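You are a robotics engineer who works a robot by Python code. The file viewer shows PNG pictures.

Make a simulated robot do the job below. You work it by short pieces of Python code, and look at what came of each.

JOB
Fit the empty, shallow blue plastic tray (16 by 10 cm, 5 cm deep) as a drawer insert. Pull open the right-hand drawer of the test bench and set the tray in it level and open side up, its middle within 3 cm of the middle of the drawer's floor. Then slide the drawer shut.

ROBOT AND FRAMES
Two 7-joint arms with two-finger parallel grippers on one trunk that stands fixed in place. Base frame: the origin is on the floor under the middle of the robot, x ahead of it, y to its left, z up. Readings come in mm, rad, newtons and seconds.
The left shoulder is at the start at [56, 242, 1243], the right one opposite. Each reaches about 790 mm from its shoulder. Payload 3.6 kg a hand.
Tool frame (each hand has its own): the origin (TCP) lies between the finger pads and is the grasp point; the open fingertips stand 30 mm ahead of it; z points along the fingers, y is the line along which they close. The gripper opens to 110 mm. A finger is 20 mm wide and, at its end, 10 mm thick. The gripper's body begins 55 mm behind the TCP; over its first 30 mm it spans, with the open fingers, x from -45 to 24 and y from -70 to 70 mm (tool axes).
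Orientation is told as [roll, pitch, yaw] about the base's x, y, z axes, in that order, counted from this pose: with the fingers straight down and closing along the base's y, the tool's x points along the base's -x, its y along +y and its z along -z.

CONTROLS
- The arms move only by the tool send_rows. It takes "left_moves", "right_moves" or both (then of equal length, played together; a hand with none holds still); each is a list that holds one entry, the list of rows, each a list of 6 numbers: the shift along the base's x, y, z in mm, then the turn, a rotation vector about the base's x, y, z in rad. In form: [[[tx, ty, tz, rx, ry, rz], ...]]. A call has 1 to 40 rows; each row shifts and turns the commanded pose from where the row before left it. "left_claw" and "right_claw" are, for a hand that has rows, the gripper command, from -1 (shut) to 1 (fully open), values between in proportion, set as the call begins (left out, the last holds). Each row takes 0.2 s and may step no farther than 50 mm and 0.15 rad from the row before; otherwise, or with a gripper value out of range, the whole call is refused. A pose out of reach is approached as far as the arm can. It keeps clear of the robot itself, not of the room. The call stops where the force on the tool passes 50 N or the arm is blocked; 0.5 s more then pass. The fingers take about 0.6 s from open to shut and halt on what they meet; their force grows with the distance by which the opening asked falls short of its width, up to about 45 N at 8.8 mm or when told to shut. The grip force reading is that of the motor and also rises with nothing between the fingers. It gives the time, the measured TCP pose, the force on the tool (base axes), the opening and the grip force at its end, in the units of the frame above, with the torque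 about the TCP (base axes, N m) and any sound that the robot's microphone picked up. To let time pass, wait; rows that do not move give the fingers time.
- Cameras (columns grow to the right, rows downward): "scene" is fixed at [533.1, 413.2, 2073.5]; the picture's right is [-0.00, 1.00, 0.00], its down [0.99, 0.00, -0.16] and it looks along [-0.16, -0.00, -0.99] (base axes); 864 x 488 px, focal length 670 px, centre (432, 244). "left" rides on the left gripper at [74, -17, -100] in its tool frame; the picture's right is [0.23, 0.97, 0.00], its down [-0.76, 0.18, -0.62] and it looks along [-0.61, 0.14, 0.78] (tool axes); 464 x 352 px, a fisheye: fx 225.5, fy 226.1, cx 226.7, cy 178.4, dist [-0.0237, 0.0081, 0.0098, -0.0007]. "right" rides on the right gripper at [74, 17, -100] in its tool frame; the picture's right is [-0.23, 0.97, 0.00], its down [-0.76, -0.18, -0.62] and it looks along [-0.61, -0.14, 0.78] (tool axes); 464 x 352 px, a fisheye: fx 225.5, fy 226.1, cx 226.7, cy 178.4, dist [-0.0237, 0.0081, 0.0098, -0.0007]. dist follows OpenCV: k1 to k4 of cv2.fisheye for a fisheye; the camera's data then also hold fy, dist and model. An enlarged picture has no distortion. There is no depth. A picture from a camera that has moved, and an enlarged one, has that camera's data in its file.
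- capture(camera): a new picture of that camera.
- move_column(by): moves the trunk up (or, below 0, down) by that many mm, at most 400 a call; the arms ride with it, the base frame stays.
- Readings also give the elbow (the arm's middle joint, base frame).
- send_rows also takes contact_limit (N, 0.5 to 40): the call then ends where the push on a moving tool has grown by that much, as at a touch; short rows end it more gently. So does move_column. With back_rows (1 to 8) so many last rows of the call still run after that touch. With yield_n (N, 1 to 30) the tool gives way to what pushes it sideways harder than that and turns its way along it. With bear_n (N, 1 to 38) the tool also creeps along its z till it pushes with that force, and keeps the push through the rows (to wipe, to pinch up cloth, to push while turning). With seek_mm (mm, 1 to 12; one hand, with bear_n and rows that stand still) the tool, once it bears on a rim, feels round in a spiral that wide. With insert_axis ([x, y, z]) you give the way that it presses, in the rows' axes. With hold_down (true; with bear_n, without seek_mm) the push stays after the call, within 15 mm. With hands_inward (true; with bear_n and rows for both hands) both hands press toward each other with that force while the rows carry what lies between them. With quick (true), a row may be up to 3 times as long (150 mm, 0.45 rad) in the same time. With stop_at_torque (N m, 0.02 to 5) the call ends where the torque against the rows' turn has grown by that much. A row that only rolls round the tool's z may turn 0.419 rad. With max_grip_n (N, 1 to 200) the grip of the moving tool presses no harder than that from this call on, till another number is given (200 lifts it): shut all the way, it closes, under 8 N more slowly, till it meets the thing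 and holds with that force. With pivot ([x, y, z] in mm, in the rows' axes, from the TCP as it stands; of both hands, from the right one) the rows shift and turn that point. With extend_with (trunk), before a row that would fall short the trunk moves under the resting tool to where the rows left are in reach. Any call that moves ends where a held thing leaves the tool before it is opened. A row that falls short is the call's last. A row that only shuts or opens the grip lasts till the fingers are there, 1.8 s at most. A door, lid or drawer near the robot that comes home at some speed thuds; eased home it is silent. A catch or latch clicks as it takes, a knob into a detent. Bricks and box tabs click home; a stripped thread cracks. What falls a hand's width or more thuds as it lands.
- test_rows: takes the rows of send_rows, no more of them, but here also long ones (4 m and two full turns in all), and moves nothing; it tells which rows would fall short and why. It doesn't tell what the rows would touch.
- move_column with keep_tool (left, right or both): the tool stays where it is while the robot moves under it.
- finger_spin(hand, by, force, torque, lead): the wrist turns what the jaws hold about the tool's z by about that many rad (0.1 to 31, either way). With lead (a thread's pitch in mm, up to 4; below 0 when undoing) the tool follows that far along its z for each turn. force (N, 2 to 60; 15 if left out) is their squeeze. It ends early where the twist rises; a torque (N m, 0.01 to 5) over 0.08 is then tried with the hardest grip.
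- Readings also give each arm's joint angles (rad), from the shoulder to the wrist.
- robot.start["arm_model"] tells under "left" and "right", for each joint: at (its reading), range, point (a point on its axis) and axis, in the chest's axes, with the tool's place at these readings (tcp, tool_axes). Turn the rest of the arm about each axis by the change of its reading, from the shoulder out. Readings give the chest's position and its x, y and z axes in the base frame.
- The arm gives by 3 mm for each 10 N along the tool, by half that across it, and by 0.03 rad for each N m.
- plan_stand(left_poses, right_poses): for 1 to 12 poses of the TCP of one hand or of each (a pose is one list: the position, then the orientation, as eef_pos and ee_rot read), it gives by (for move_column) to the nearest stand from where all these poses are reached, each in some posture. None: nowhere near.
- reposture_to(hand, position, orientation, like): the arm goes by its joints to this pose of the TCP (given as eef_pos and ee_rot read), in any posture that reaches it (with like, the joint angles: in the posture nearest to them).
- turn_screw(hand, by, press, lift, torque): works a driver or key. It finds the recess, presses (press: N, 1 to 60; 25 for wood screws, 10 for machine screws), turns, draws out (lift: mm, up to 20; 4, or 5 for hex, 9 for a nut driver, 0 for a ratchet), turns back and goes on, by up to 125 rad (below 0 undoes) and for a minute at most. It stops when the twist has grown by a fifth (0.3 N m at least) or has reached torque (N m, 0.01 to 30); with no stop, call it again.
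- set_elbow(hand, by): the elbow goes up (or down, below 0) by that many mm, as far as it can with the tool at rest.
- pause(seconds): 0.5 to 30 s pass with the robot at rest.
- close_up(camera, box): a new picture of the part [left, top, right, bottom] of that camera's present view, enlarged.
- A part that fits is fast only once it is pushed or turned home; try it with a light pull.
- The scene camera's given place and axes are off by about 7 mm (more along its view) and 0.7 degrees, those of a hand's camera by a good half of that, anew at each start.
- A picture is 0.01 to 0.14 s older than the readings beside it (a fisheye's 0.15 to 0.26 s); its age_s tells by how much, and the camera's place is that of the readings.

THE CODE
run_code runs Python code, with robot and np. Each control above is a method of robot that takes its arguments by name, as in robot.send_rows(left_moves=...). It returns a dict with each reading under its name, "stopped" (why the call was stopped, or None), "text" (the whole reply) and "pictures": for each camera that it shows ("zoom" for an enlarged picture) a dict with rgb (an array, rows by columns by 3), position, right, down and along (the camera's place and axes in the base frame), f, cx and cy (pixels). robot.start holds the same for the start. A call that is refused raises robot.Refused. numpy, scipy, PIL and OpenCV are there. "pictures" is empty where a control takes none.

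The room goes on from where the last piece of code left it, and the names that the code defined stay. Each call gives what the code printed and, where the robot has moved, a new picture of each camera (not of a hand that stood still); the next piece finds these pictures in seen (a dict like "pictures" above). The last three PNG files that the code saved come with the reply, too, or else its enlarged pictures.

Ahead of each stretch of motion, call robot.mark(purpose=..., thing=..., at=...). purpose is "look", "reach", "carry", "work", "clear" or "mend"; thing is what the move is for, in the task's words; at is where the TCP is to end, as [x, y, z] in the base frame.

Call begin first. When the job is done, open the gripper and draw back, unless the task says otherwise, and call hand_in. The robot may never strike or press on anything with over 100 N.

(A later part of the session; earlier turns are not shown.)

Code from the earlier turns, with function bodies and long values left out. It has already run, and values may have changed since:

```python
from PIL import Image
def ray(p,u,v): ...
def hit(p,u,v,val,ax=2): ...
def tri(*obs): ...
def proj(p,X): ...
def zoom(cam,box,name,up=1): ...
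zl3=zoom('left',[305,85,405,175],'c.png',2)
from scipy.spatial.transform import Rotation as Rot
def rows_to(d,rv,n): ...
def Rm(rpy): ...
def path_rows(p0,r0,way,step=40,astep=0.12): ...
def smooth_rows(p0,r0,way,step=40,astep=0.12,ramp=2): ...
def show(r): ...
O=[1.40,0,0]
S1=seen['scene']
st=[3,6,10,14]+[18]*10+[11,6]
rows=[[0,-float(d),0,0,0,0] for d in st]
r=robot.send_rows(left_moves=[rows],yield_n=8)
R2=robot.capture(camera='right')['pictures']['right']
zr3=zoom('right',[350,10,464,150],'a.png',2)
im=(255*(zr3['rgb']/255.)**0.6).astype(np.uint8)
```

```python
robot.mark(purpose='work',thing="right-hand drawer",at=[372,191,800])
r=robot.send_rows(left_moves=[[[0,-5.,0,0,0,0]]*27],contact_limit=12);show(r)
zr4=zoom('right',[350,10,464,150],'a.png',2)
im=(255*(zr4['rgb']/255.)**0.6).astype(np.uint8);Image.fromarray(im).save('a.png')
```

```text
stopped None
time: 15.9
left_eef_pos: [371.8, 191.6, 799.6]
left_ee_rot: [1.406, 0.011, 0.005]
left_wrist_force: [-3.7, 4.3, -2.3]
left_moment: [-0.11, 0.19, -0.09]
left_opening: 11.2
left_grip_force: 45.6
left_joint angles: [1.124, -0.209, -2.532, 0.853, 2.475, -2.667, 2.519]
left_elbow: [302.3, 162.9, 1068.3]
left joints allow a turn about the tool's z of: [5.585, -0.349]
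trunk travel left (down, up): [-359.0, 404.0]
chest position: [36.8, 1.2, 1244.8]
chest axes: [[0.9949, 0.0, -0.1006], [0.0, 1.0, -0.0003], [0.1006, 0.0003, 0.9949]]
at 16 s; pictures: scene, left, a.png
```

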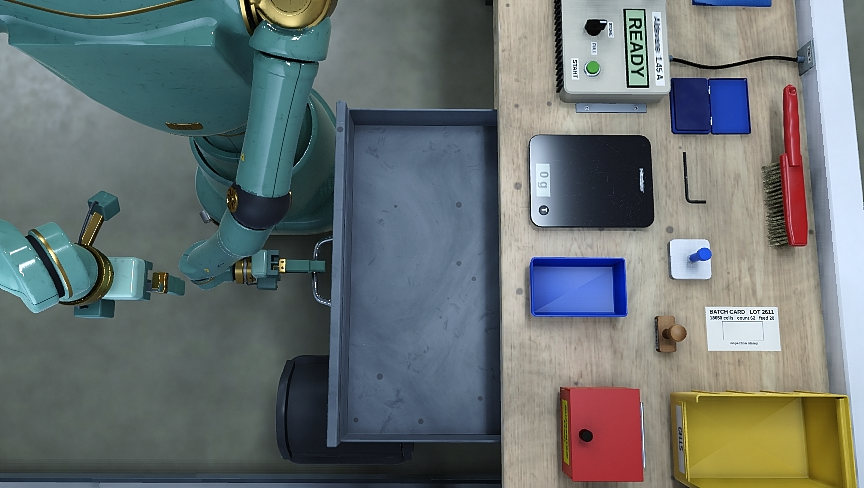

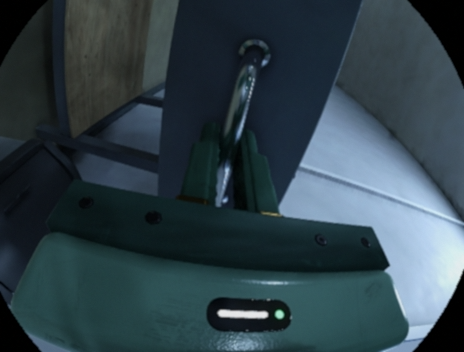

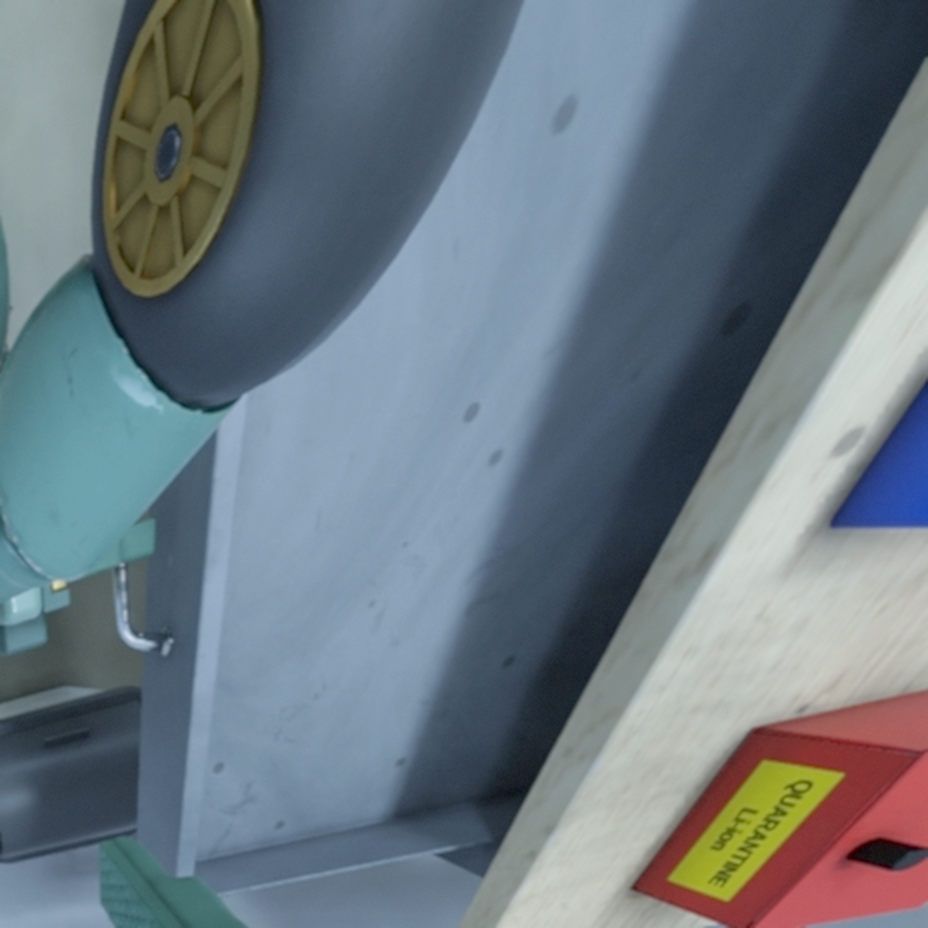

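```python
print([hit(zl3,*b,950) for b in [(253,362),(716,479),(498,738),(93,655)]])
P=r['left_eef_pos'];Q=r['left_ee_rot']
way=[([372,152,808],[1.38,0,0]),([374,152,880],[1.2,0,0]),([385,290,985],[0.8,0,0])]
rows=smooth_rows(P,Q,way,step=32)
print(len(rows),robot.test_rows(left_moves=[rows])['text'])
rows2=rows+path_rows(*way[-1],[([421,592,1020],[0,0,0]),([421,592,942],[0,0,0]),([421,592,975],[0,0,0]),([371,370,975],[0,0,0]),([371,370,810],[0,0,0]),([371,420,790],[0,0,0])],60,0.15)
print(len(rows2),robot.test_rows(left_moves=[rows2])['text'])
# fingertip track
p=np.array(P,float);R_=Rm(Q)
for w in rows:
    p=p+w[:3];R_=Rot.from_rotvec(w[3:])*R_;M=R_.as_matrix()@np.diag([-1,1,-1])
    print(p,'lower tip',p+M@[0,-22,30],'upper',p+M@[0,32,30])
```

```text
[array([370.6, 594.4, 950. ]), array([369.5, 750.2, 950. ]), array([465.7, 751.7, 950. ]), array([467.8, 597.6, 950. ])]
11 every row is in reach
28 every row is in reach
[371.8 177.2 800.4] lower tip [371.5 203.  773.6] upper [371.9 212.2 826.8]
[371.9 154.7 805.3] lower tip [371.8 180.2 778.1] upper [372.  190.1 831.2]
[372.4 152.  825. ] lower tip [372.4 175.7 796.3] upper [372.4 189.  848.7]
[373.4 152.  863. ] lower tip [373.4 173.3 832.5] upper [373.4 190.7 883.6]
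[374.6 153.3 891.4] lower tip [374.6 172.2 859.3] upper [374.6 193.4 909. ]
[376.1 164.  915. ] lower tip [376.1 180.5 881.7] upper [376.1 205.4 929.7]
[377.8 184.6 936.9] lower tip [377.8 198.6 902.4] upper [377.8 226.9 948.5]
[379.9 213.4 956.3] lower tip [379.9 224.9 920.9] upper [379.9 256.4 964.7]
[382.3 249.  972.5] lower tip [382.3 257.9 936.4] upper [382.3 292.6 977.8]
[384.1 275.8 981.3] lower tip [384.1 282.9 944.8] upper [384.1 319.6 984.4]
[385. 290. 985.] lower tip [385.  296.2 948.3] upper [385.  333.8 987.1]
at 16 s; pictures: scene
```

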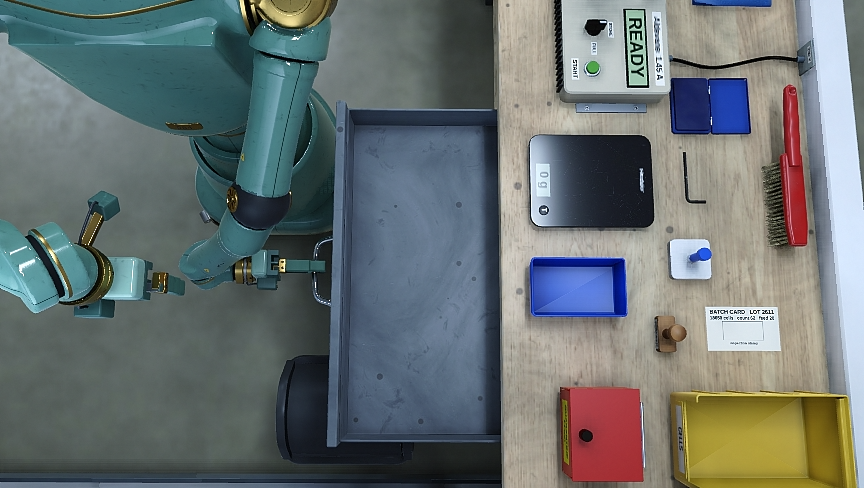

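```python
way=[([372,152,808],[1.38,0,0]),([373,152,875],[1.22,0,0]),([382,320,970],[0.8,0,0])]
rows=smooth_rows(P,Q,way,step=32)
t=robot.test_rows(left_moves=[rows])['text'];print(t)
if t.startswith('every'):
    robot.mark(purpose='clear',thing="right-hand drawer's handle",at=[382,320,970])
    r=robot.send_rows(left_moves=[[[0]*6]],left_claw=-0.2);print(r['left_opening'],r['left_eef_pos'])
    r=robot.send_rows(left_moves=[rows]);show(r)
```

```text
every row is in reach
44.3 [372.1, 191.6, 799.7]
stopped None
time: 20.4
left_eef_pos: [381.0, 316.2, 972.7]
left_ee_rot: [0.793, -0.012, 0.004]
left_wrist_force: [0.0, 0.4, -0.7]
left_moment: [0.01, 0.01, 0.01]
left_opening: 44.3
left_grip_force: 0.0
left_joint angles: [1.733, 0.709, -2.131, 2.07, 2.126, -2.4, 2.334]
left_elbow: [308.6, 425.3, 1243.0]
left joints allow a turn about the tool's z of: [5.585, -0.873]
trunk travel left (down, up): [-359.0, 405.0]
chest position: [36.9, 0.7, 1244.5]
chest axes: [[0.9949, 0.0, -0.1007], [0.0, 1.0, 0.0001], [0.1007, -0.0001, 0.9949]]
at 20 s; pictures: scene, left
```

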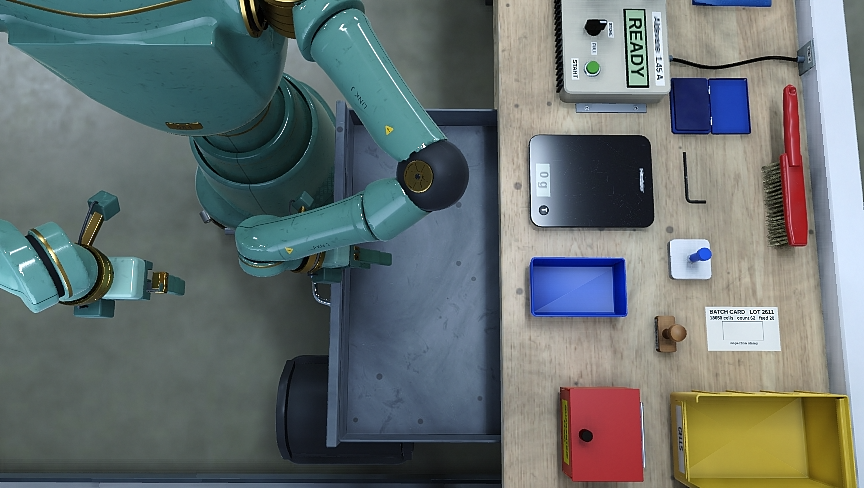

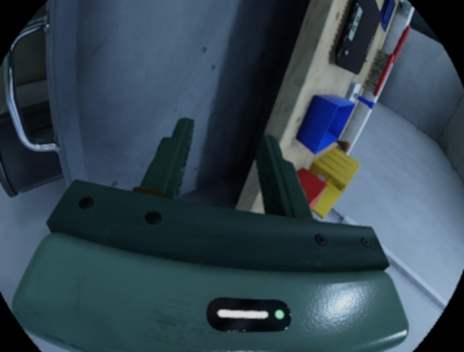

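```python
L2=robot.capture(camera='left')['pictures']['left']
def gam(p,name,g=0.5): Image.fromarray((255*(p['rgb']/255.)**g).astype(np.uint8)).save(name)
zl5=zoom('left',[150,20,340,210],'a.png',2);gam(zl5,'a.png')
zl6=zoom('left',[200,140,275,215],'b.png',2);gam(zl6,'b.png')
zl7=zoom('left',[285,82,365,162],'c.png',2)
print(zl5['position'],L2['position'])
```

```text
[ 308.1  233.3 1029.6] [ 308.1  233.3 1029.6]
at 20 s; pictures: a.png, b.png, c.png
```

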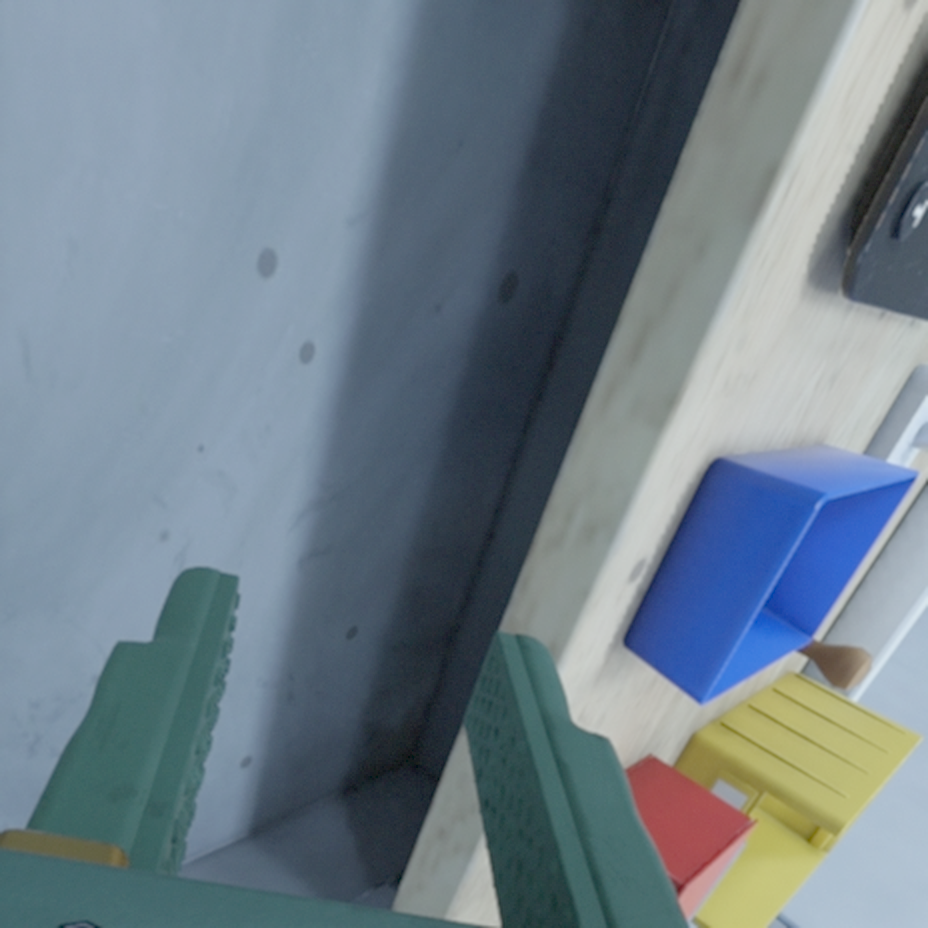

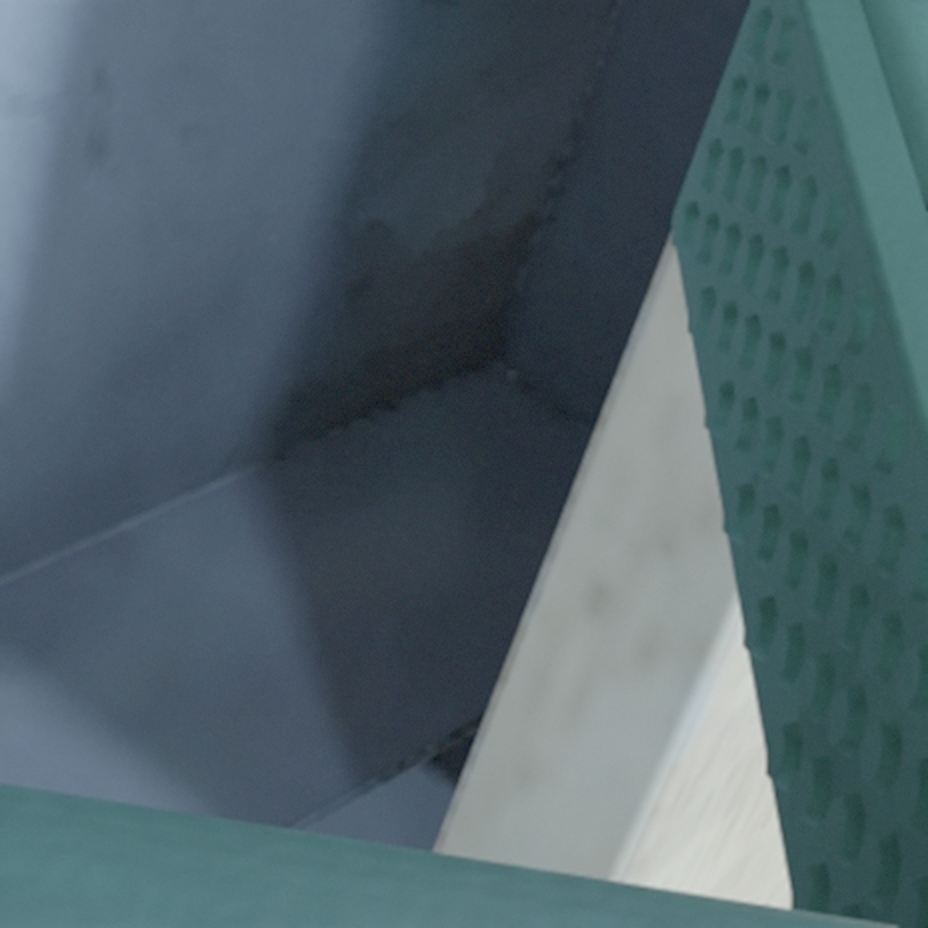

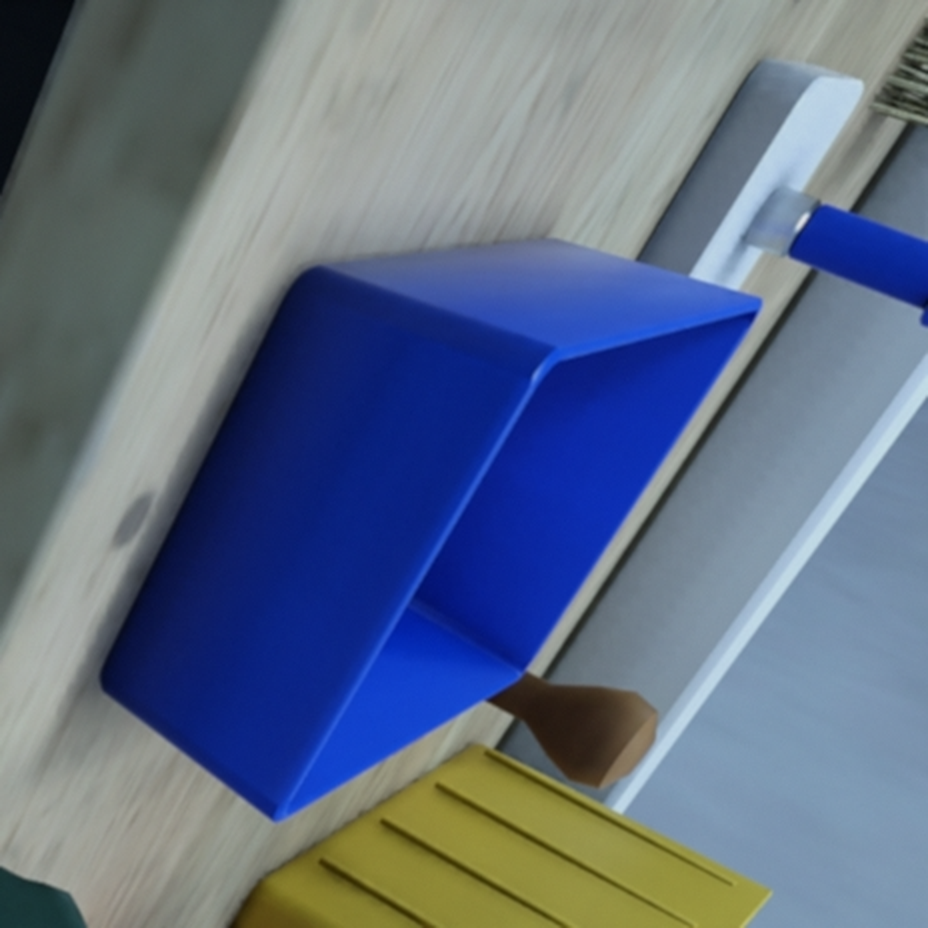

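```python
S2=seen['scene']
zs4=zoom('scene',[310,85,520,460],'a.png',2);gam(zs4,'a.png',0.7)
def corr(p):
    q=dict(p);q['position']=np.array(p['position'])+[-5,16,0];return q
print('spots R/L',tri((zr4,471,412),(zl5,267,262)),tri((zr4,495,457),(zl5,307,352)),tri((zr4,736,319),(zl5,508,287)),tri((zr4,508,661),(zl5,351,632)),tri((zr4,401,762),(zl5,246,762)))
print('spots S/L',tri((corr(S2),458,263),(zl5,267,262)),tri((corr(S2),474,279),(zl5,307,352)),tri((corr(S2),480,398),(zl5,246,762)))
for z in (750,755,760,765):
    print(z,'back',[hit(zl5,*a,z) for a in[(668,15),(590,250),(500,500)]],hit(zl6,505,362,z))
    print('   scene corners',[hit(corr(S2),*a,z) for a in[(353,125),(495,125),(347,433),(498,435)]])
print('knot',tri((zl3,64,457),(zl7,134,520)))
for a,b in [((253,362),(548,358)),((716,479),(760,303)),((498,738),(523,675)),((93,655),(278,818)),((198,331),(312,270)),((64,573),(102,686))]:
    print(tri((zl3,*a),(zl7,*b)))
zl8=zoom('left',[0,20,170,190],'b.png',2);gam(zl8,'b.png',0.7)
```

```text
spots R/L (array([347.5, 446.1, 787.9]), [1.1, 1.1]) (array([376. , 479.7, 780.1]), [0.8, 0.8]) (array([343.8, 609.9, 773.4]), [2.0, 2.0]) (array([526.9, 572.3, 762.4]), [1.2, 1.2]) (array([604.7, 512.7, 757. ]), [2.1, 2.1])
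spots S/L (array([354.7, 480.5, 749.8]), [1.5, 1.5]) (array([386.1, 512.5, 747.2]), [1.7, 1.7]) (array([617.1, 523.8, 747.6]), [2.1, 2.1])
750 back [array([231. , 702.3, 750. ]), array([325.5, 706.6, 750. ]), array([464.4, 704.5, 750. ])] [682.8 712.1 750. ]
   scene corners [array([ 71.1, 264.5, 750. ]), array([ 69.7, 556.5, 750. ]), array([685. , 267.3, 750. ]), array([687.3, 556.1, 750. ])]
755 back [array([232.4, 693.9, 755. ]), array([325.2, 698.2, 755. ]), array([461.6, 696.1, 755. ])] [676.1 703.5 755. ]
   scene corners [array([ 72.8, 265.1, 755. ]), array([ 71.4, 556. , 755. ]), array([684.4, 267.9, 755. ]), array([686.7, 555.6, 755. ])]
760 back [array([233.8, 685.5, 760. ]), array([324.9, 689.7, 760. ]), array([458.8, 687.7, 760. ])] [669.4 695.  760. ]
   scene corners [array([ 74.6, 265.7, 760. ]), array([ 73.2, 555.6, 760. ]), array([683.8, 268.5, 760. ]), array([686.1, 555.1, 760. ])]
765 back [array([235.2, 677.1, 765. ]), array([324.6, 681.2, 765. ]), array([456. , 679.3, 765. ])] [662.7 686.4 765. ]
   scene corners [array([ 76.3, 266.3, 765. ]), array([ 74.9, 555.1, 765. ]), array([683.2, 269.1, 765. ]), array([685.5, 554.7, 765. ])]
knot (array([422.2, 580.9, 900.3]), [0.3, 0.3])
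(array([370.6, 595. , 949.1]), [0.2, 0.2])
(array([369.9, 751.9, 948.4]), [0.2, 0.2])
(array([465.9, 752. , 949.8]), [0.1, 0.1])
(array([467.2, 598.3, 949.1]), [1.0, 1.0])
(array([374.2, 601.2, 902.8]), [0.4, 0.4])
(array([461.4, 600.2, 902.8]), [0.4, 0.4])
at 20 s; pictures: a.png, b.png
```

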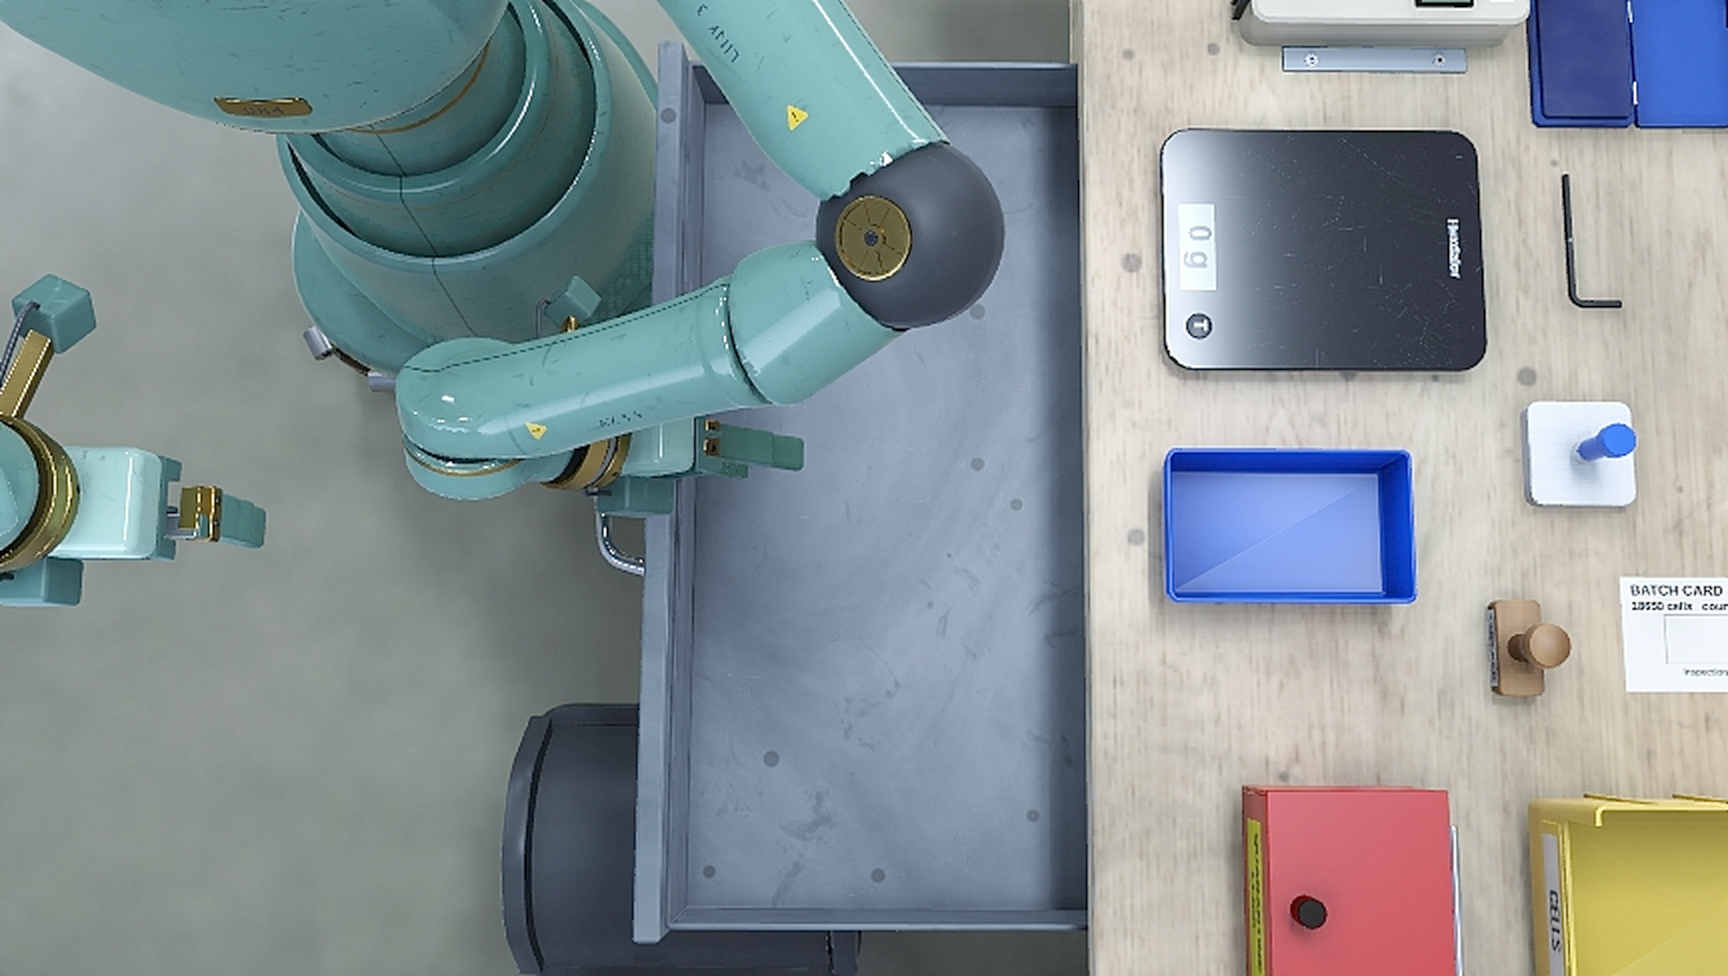

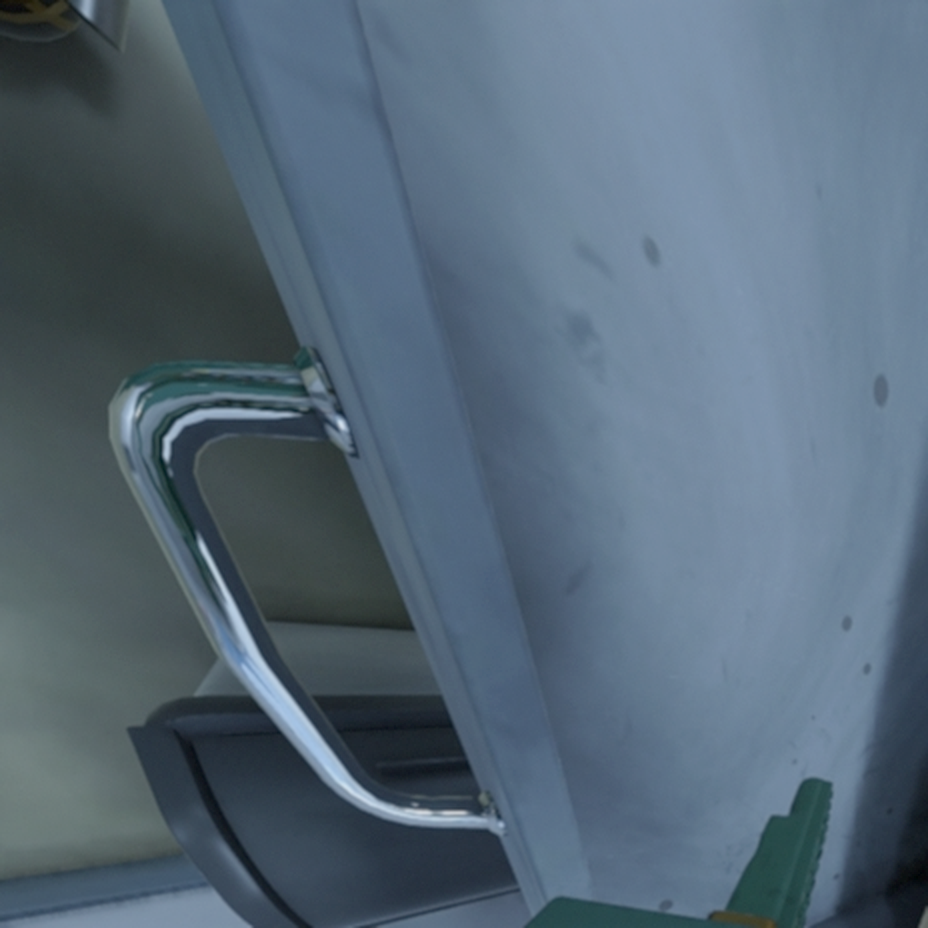

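```python
G=[0.085,0,0]
rows=smooth_rows(r['left_eef_pos'],r['left_ee_rot'],[([408,510,1022],[0.25,0,0]),([418.5,590,1005],G)],step=36,astep=0.1)
t=robot.test_rows(left_moves=[rows])['text'];print(len(rows),t)
if t.startswith('every'):
    robot.mark(purpose='reach',thing="blue plastic tray",at=[418.5,596,942])
    r=robot.send_rows(left_moves=[rows]);show(r)
    zl9=zoom('left',[130,0,400,230],'a.png',2)
```

```text
10 every row is in reach
stopped None
time: 22.8
left_eef_pos: [419.6, 591.8, 1006.8]
left_ee_rot: [0.086, 0.001, -0.001]
left_wrist_force: [0.3, -0.4, 0.3]
left_moment: [-0.02, 0.02, -0.03]
left_opening: 44.3
left_grip_force: 0.2
left_joint angles: [1.587, 1.41, -1.62, 1.407, 2.023, -1.728, 0.534]
left_elbow: [137.6, 544.4, 1239.5]
left joints allow a turn about the tool's z of: [3.491, -2.443]
trunk travel left (down, up): [-359.0, 405.0]
chest position: [36.9, 1.1, 1244.6]
chest axes: [[0.9949, 0.0, -0.1008], [0.0, 1.0, -0.0003], [0.1008, 0.0003, 0.9949]]
at 23 s; pictures: scene, left, a.png
```

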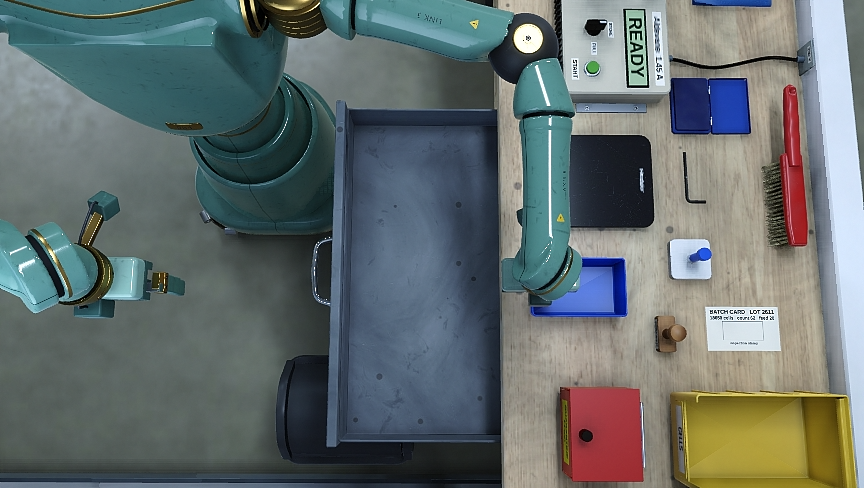

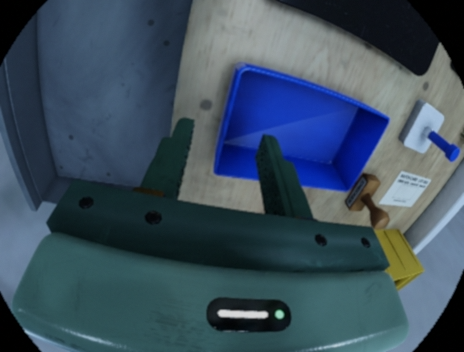

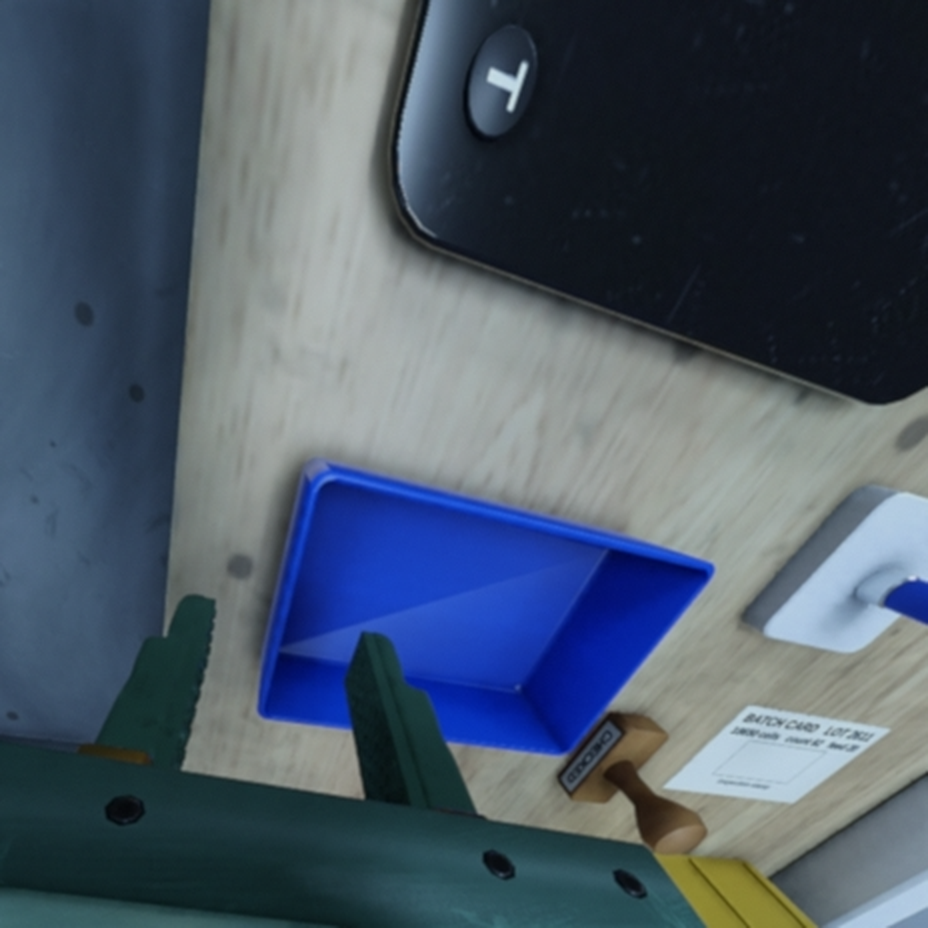

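```python
print('rim',[hit(zl9,*a,950) for a in[(309,500),(288,590),(265,705),(713,568),(567,753)]])
print('knot',tri((zl9,240,566),(zl7,134,520)))
print('floor',tri((zl9,84,314),(zl5,267,262)),tri((zl9,136,393),(zl5,307,352)))
print('edge',hit(zl9,210,5,900),hit(zl9,166,620,900))
def toolM(r): return Rm(r['left_ee_rot']).as_matrix()@np.diag([-1,1,-1])
M=toolM(r);P=np.array(r['left_eef_pos'])
for sy in(-22.15,22.15):
    print([proj(zl9,P+M@[sx,sy,30]) for sx in(10,-10)])
```

```text
rim [array([379.6, 595.7, 950. ]), array([409.7, 596.1, 950. ]), array([460.9, 598.2, 950. ]), array([371.3, 749.3, 950. ]), array([465.5, 751.5, 950. ])]
knot (array([422.7, 581.8, 900.1]), [0.5, 0.5])
floor (array([354.4, 483. , 747.7]), [0.7, 0.7]) (array([385.1, 512.4, 748.2]), [0.7, 0.7])
edge [283.9 550.6 900. ] [455.7 551.8 900. ]
[array([219. , 609.8]), array([210.4, 665.5])]
[array([359.1, 639.6]), array([340.1, 690.9])]
at 23 s; pictures: none, as the robot has not moved
```

```python
robot.mark(purpose='reach',thing="blue plastic tray",at=[418.5,597,943])
rows=smooth_rows(r['left_eef_pos'],r['left_ee_rot'],[([418.5,597,943],[0.085,0,0.008])],step=22)
r=robot.send_rows(left_moves=[rows]);show(r)
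if r['stopped'] is None and np.linalg.norm(r['left_wrist_force'])<4:
    zb=zoom('left',[170,0,440,230],'b.png',2)
    r=robot.send_rows(left_moves=[[[0]*6]],left_claw=-1);show(r)
    zg=zoom('left',[170,0,440,230],'a.png',2);rg=r
```

```text
stopped None
time: 24.0
left_eef_pos: [418.7, 596.7, 941.4]
left_ee_rot: [0.085, 0.004, 0.008]
left_wrist_force: [-0.7, -0.4, 0.4]
left_moment: [0.01, -0.03, 0.01]
left_opening: 44.3
left_grip_force: 0.0
left_joint angles: [1.436, 1.363, -1.656, 1.326, 1.943, -1.489, 0.429]
left_elbow: [145.5, 542.0, 1217.4]
left joints allow a turn about the tool's z of: [3.316, -2.618]
trunk travel left (down, up): [-359.0, 405.0]
chest position: [36.9, 1.2, 1244.6]
chest axes: [[0.9949, 0.0, -0.1007], [0.0, 1.0, -0.0003], [0.1007, 0.0003, 0.9949]]
stopped None
time: 24.6
left_eef_pos: [418.4, 597.0, 941.3]
left_ee_rot: [0.085, -0.001, 0.009]
left_wrist_force: [0.2, -0.5, 0.3]
left_mean force: [-0.1, 0.23, -0.11]
left_moment: [0.03, -0.03, -0.02]
left_opening: 2.2
left_grip_force: 45.4
left_joint angles: [1.435, 1.367, -1.655, 1.33, 1.939, -1.482, 0.426]
left_elbow: [142.8, 541.5, 1220.0]
left joints allow a turn about the tool's z of: [3.316, -2.618]
trunk travel left (down, up): [-359.0, 405.0]
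chest position: [37.0, 1.2, 1244.6]
chest axes: [[0.9949, 0.0, -0.1009], [0.0, 1.0, -0.0004], [0.1009, 0.0004, 0.9949]]
at 25 s; pictures: scene, left, b.png, a.png
```

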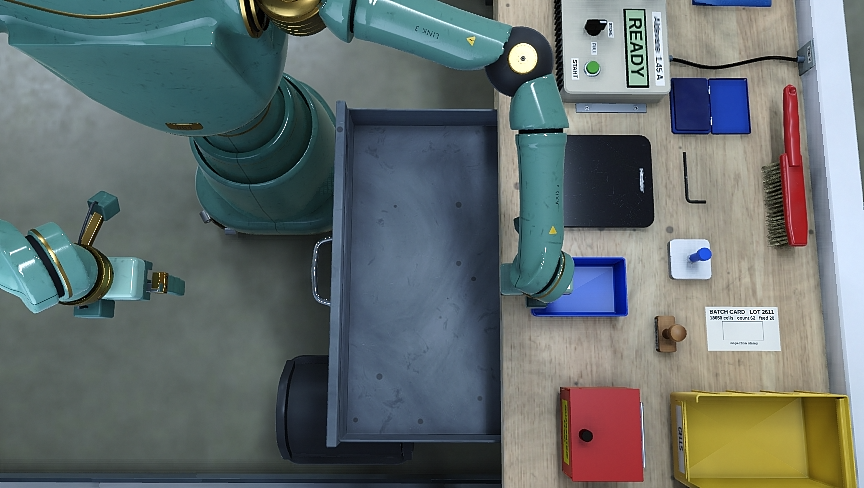

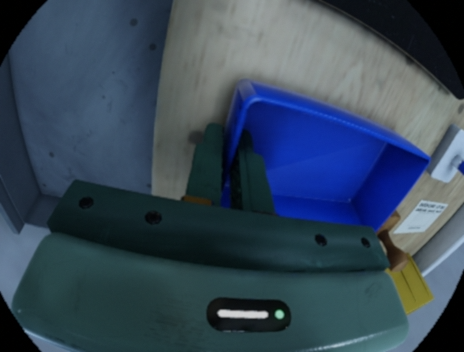

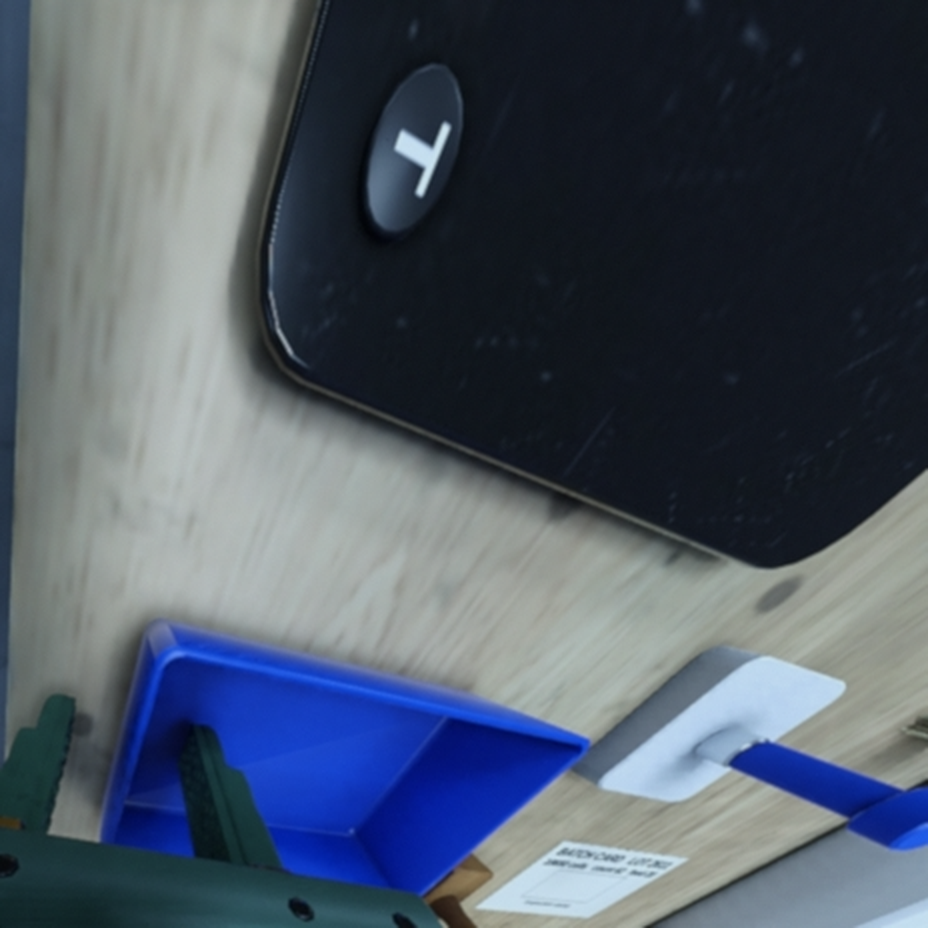

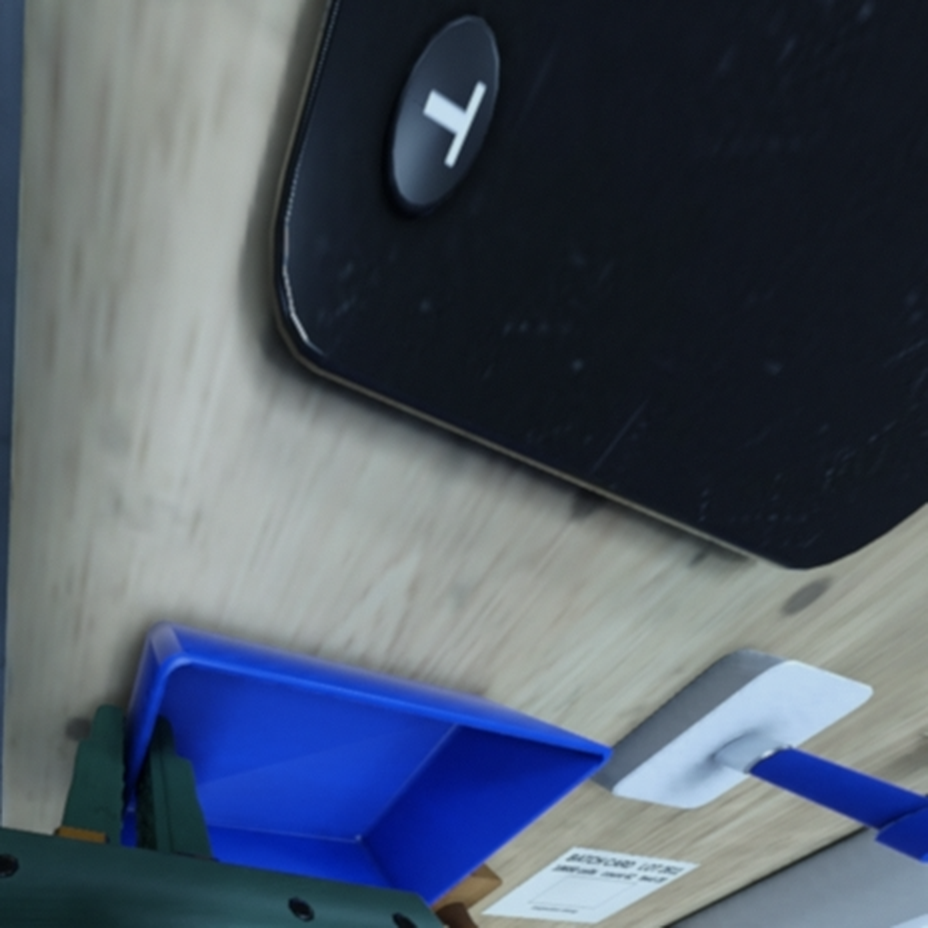

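```python
zg=zoom('left',[170,0,440,230],'b.png',2)
G=[0.085,0,0.0]
way=[([418,590,975],G),([400,470,982],G),([378,376,968],G),([374,370,925],G),([374,372,842],G),([374,409,806],G)]
rows=smooth_rows(r['left_eef_pos'],r['left_ee_rot'],way,step=26)
p=np.array(r['left_eef_pos'])+np.cumsum(np.array(rows)[:,:3],0)
print(np.c_[p[:,1]+157,p[:,2]-41.3,p[:,2]+9].round().tolist())
t=robot.test_rows(left_moves=[rows])['text'];print(len(rows),t)
if t.startswith('every'):
    robot.mark(purpose='carry',thing="blue plastic tray",at=[374,409,790])
    r=robot.send_rows(left_moves=[rows]);show(r)
    zh=zoom('left',[170,0,440,230],'a.png',2)
```

```text
[[753.0, 911.0, 961.0], [750.0, 929.0, 980.0], [739.0, 936.0, 986.0], [718.0, 938.0, 988.0], [690.0, 940.0, 990.0], [659.0, 940.0, 991.0], [631.0, 941.0, 991.0], [603.0, 940.0, 990.0], [573.0, 937.0, 988.0], [547.0, 933.0, 983.0], [533.0, 927.0, 977.0], [528.0, 904.0, 955.0], [527.0, 876.0, 926.0], [527.0, 849.0, 900.0], [528.0, 823.0, 873.0], [529.0, 800.0, 850.0], [542.0, 781.0, 831.0], [558.0, 770.0, 820.0], [566.0, 765.0, 815.0]]
19 every row is in reach
stopped None
time: 28.9
left_eef_pos: [375.6, 409.8, 803.0]
left_ee_rot: [0.084, -0.003, 0.0]
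left_wrist_force: [0.0, 0.2, -1.5]
left_moment: [-0.02, -0.02, -0.03]
left_opening: 2.2
left_grip_force: 45.2
left_joint angles: [1.201, 1.173, -1.824, 1.731, 1.464, -1.162, 1.058]
left_elbow: [182.1, 519.6, 1171.3]
left joints allow a turn about the tool's z of: [4.014, -1.92]
trunk travel left (down, up): [-359.0, 405.0]
chest position: [37.4, 0.2, 1246.8]
chest axes: [[0.995, 0.0, -0.0998], [0.0, 1.0, -0.0003], [0.0998, 0.0003, 0.995]]
at 29 s; pictures: scene, left, b.png, a.png
```

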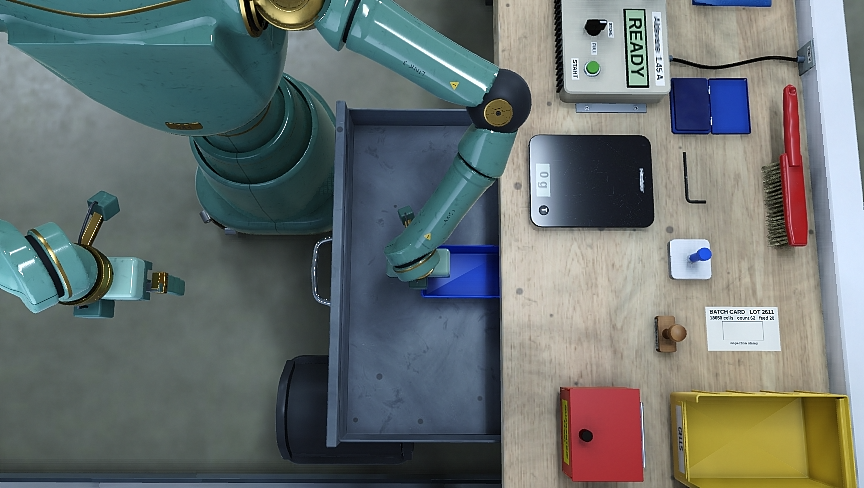

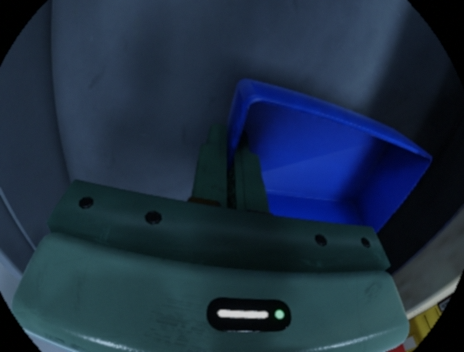

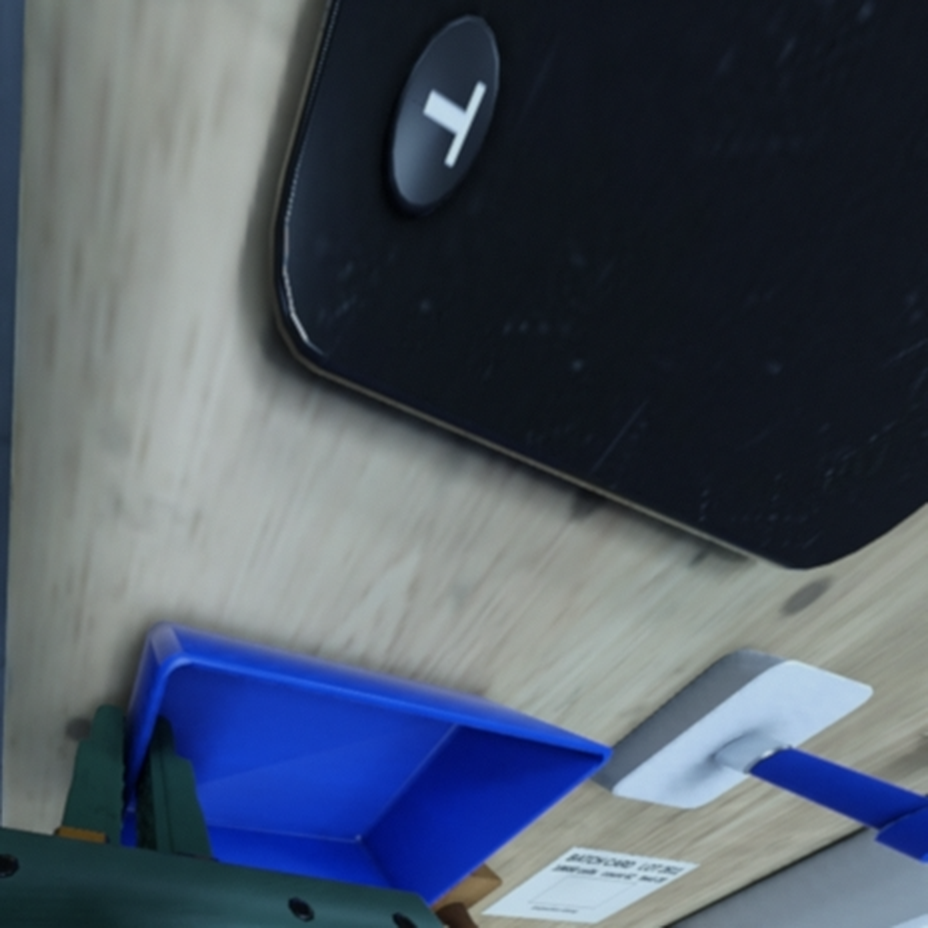

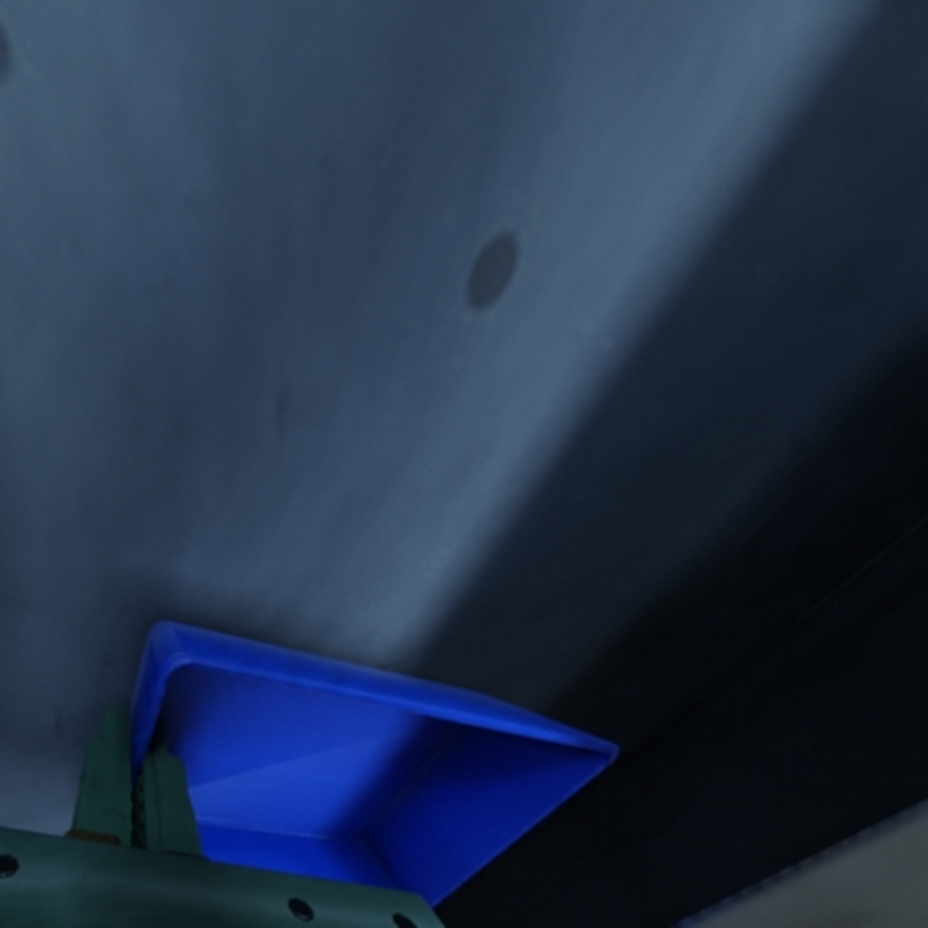

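```python
L3=seen['left']
print('back',hit(zh,920,523,748),hit(zh,810,612,748),'front',hit(L3,52,60,748),hit(L3,62,150,748))
robot.mark(purpose='carry',thing="blue plastic tray",at=[375,409,789])
r=robot.send_rows(left_moves=[[[0,0,-3.,0,0,0]]*3+[[0,0,-1.5,0,0,0]]*10],contact_limit=3);show(r)
```

```text
back [239.1 700.7 748. ] [271.5 701.7 748. ] front [333.8 271.9 748. ] [415.9 270.8 748. ]
stopped stopped in row 11 (left hand): the force on the tool changed by as much as was asked; the commanded pose now lies on the row's line, as far along as the tool got
time: 31.5
left_eef_pos: [375.0, 409.4, 786.9]
left_ee_rot: [0.084, -0.003, 0.0]
left_wrist_force: [-0.6, 0.5, -0.1]
left_moment: [-0.08, 0.02, 0.01]
left_opening: 2.2
left_grip_force: 44.9
left_joint angles: [1.166, 1.145, -1.826, 1.688, 1.436, -1.119, 1.047]
left_elbow: [185.4, 513.9, 1165.4]
left joints allow a turn about the tool's z of: [4.014, -1.92]
trunk travel left (down, up): [-359.0, 404.0]
chest position: [37.5, 0.2, 1246.7]
chest axes: [[0.995, 0.0, -0.0999], [0.0, 1.0, -0.0002], [0.0999, 0.0002, 0.995]]
stopped in row 11 (left hand): the force on the tool changed by as much as was asked; the commanded pose now lies on the row's line, as far along as the tool got
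at 31 s; pictures: scene, left
```

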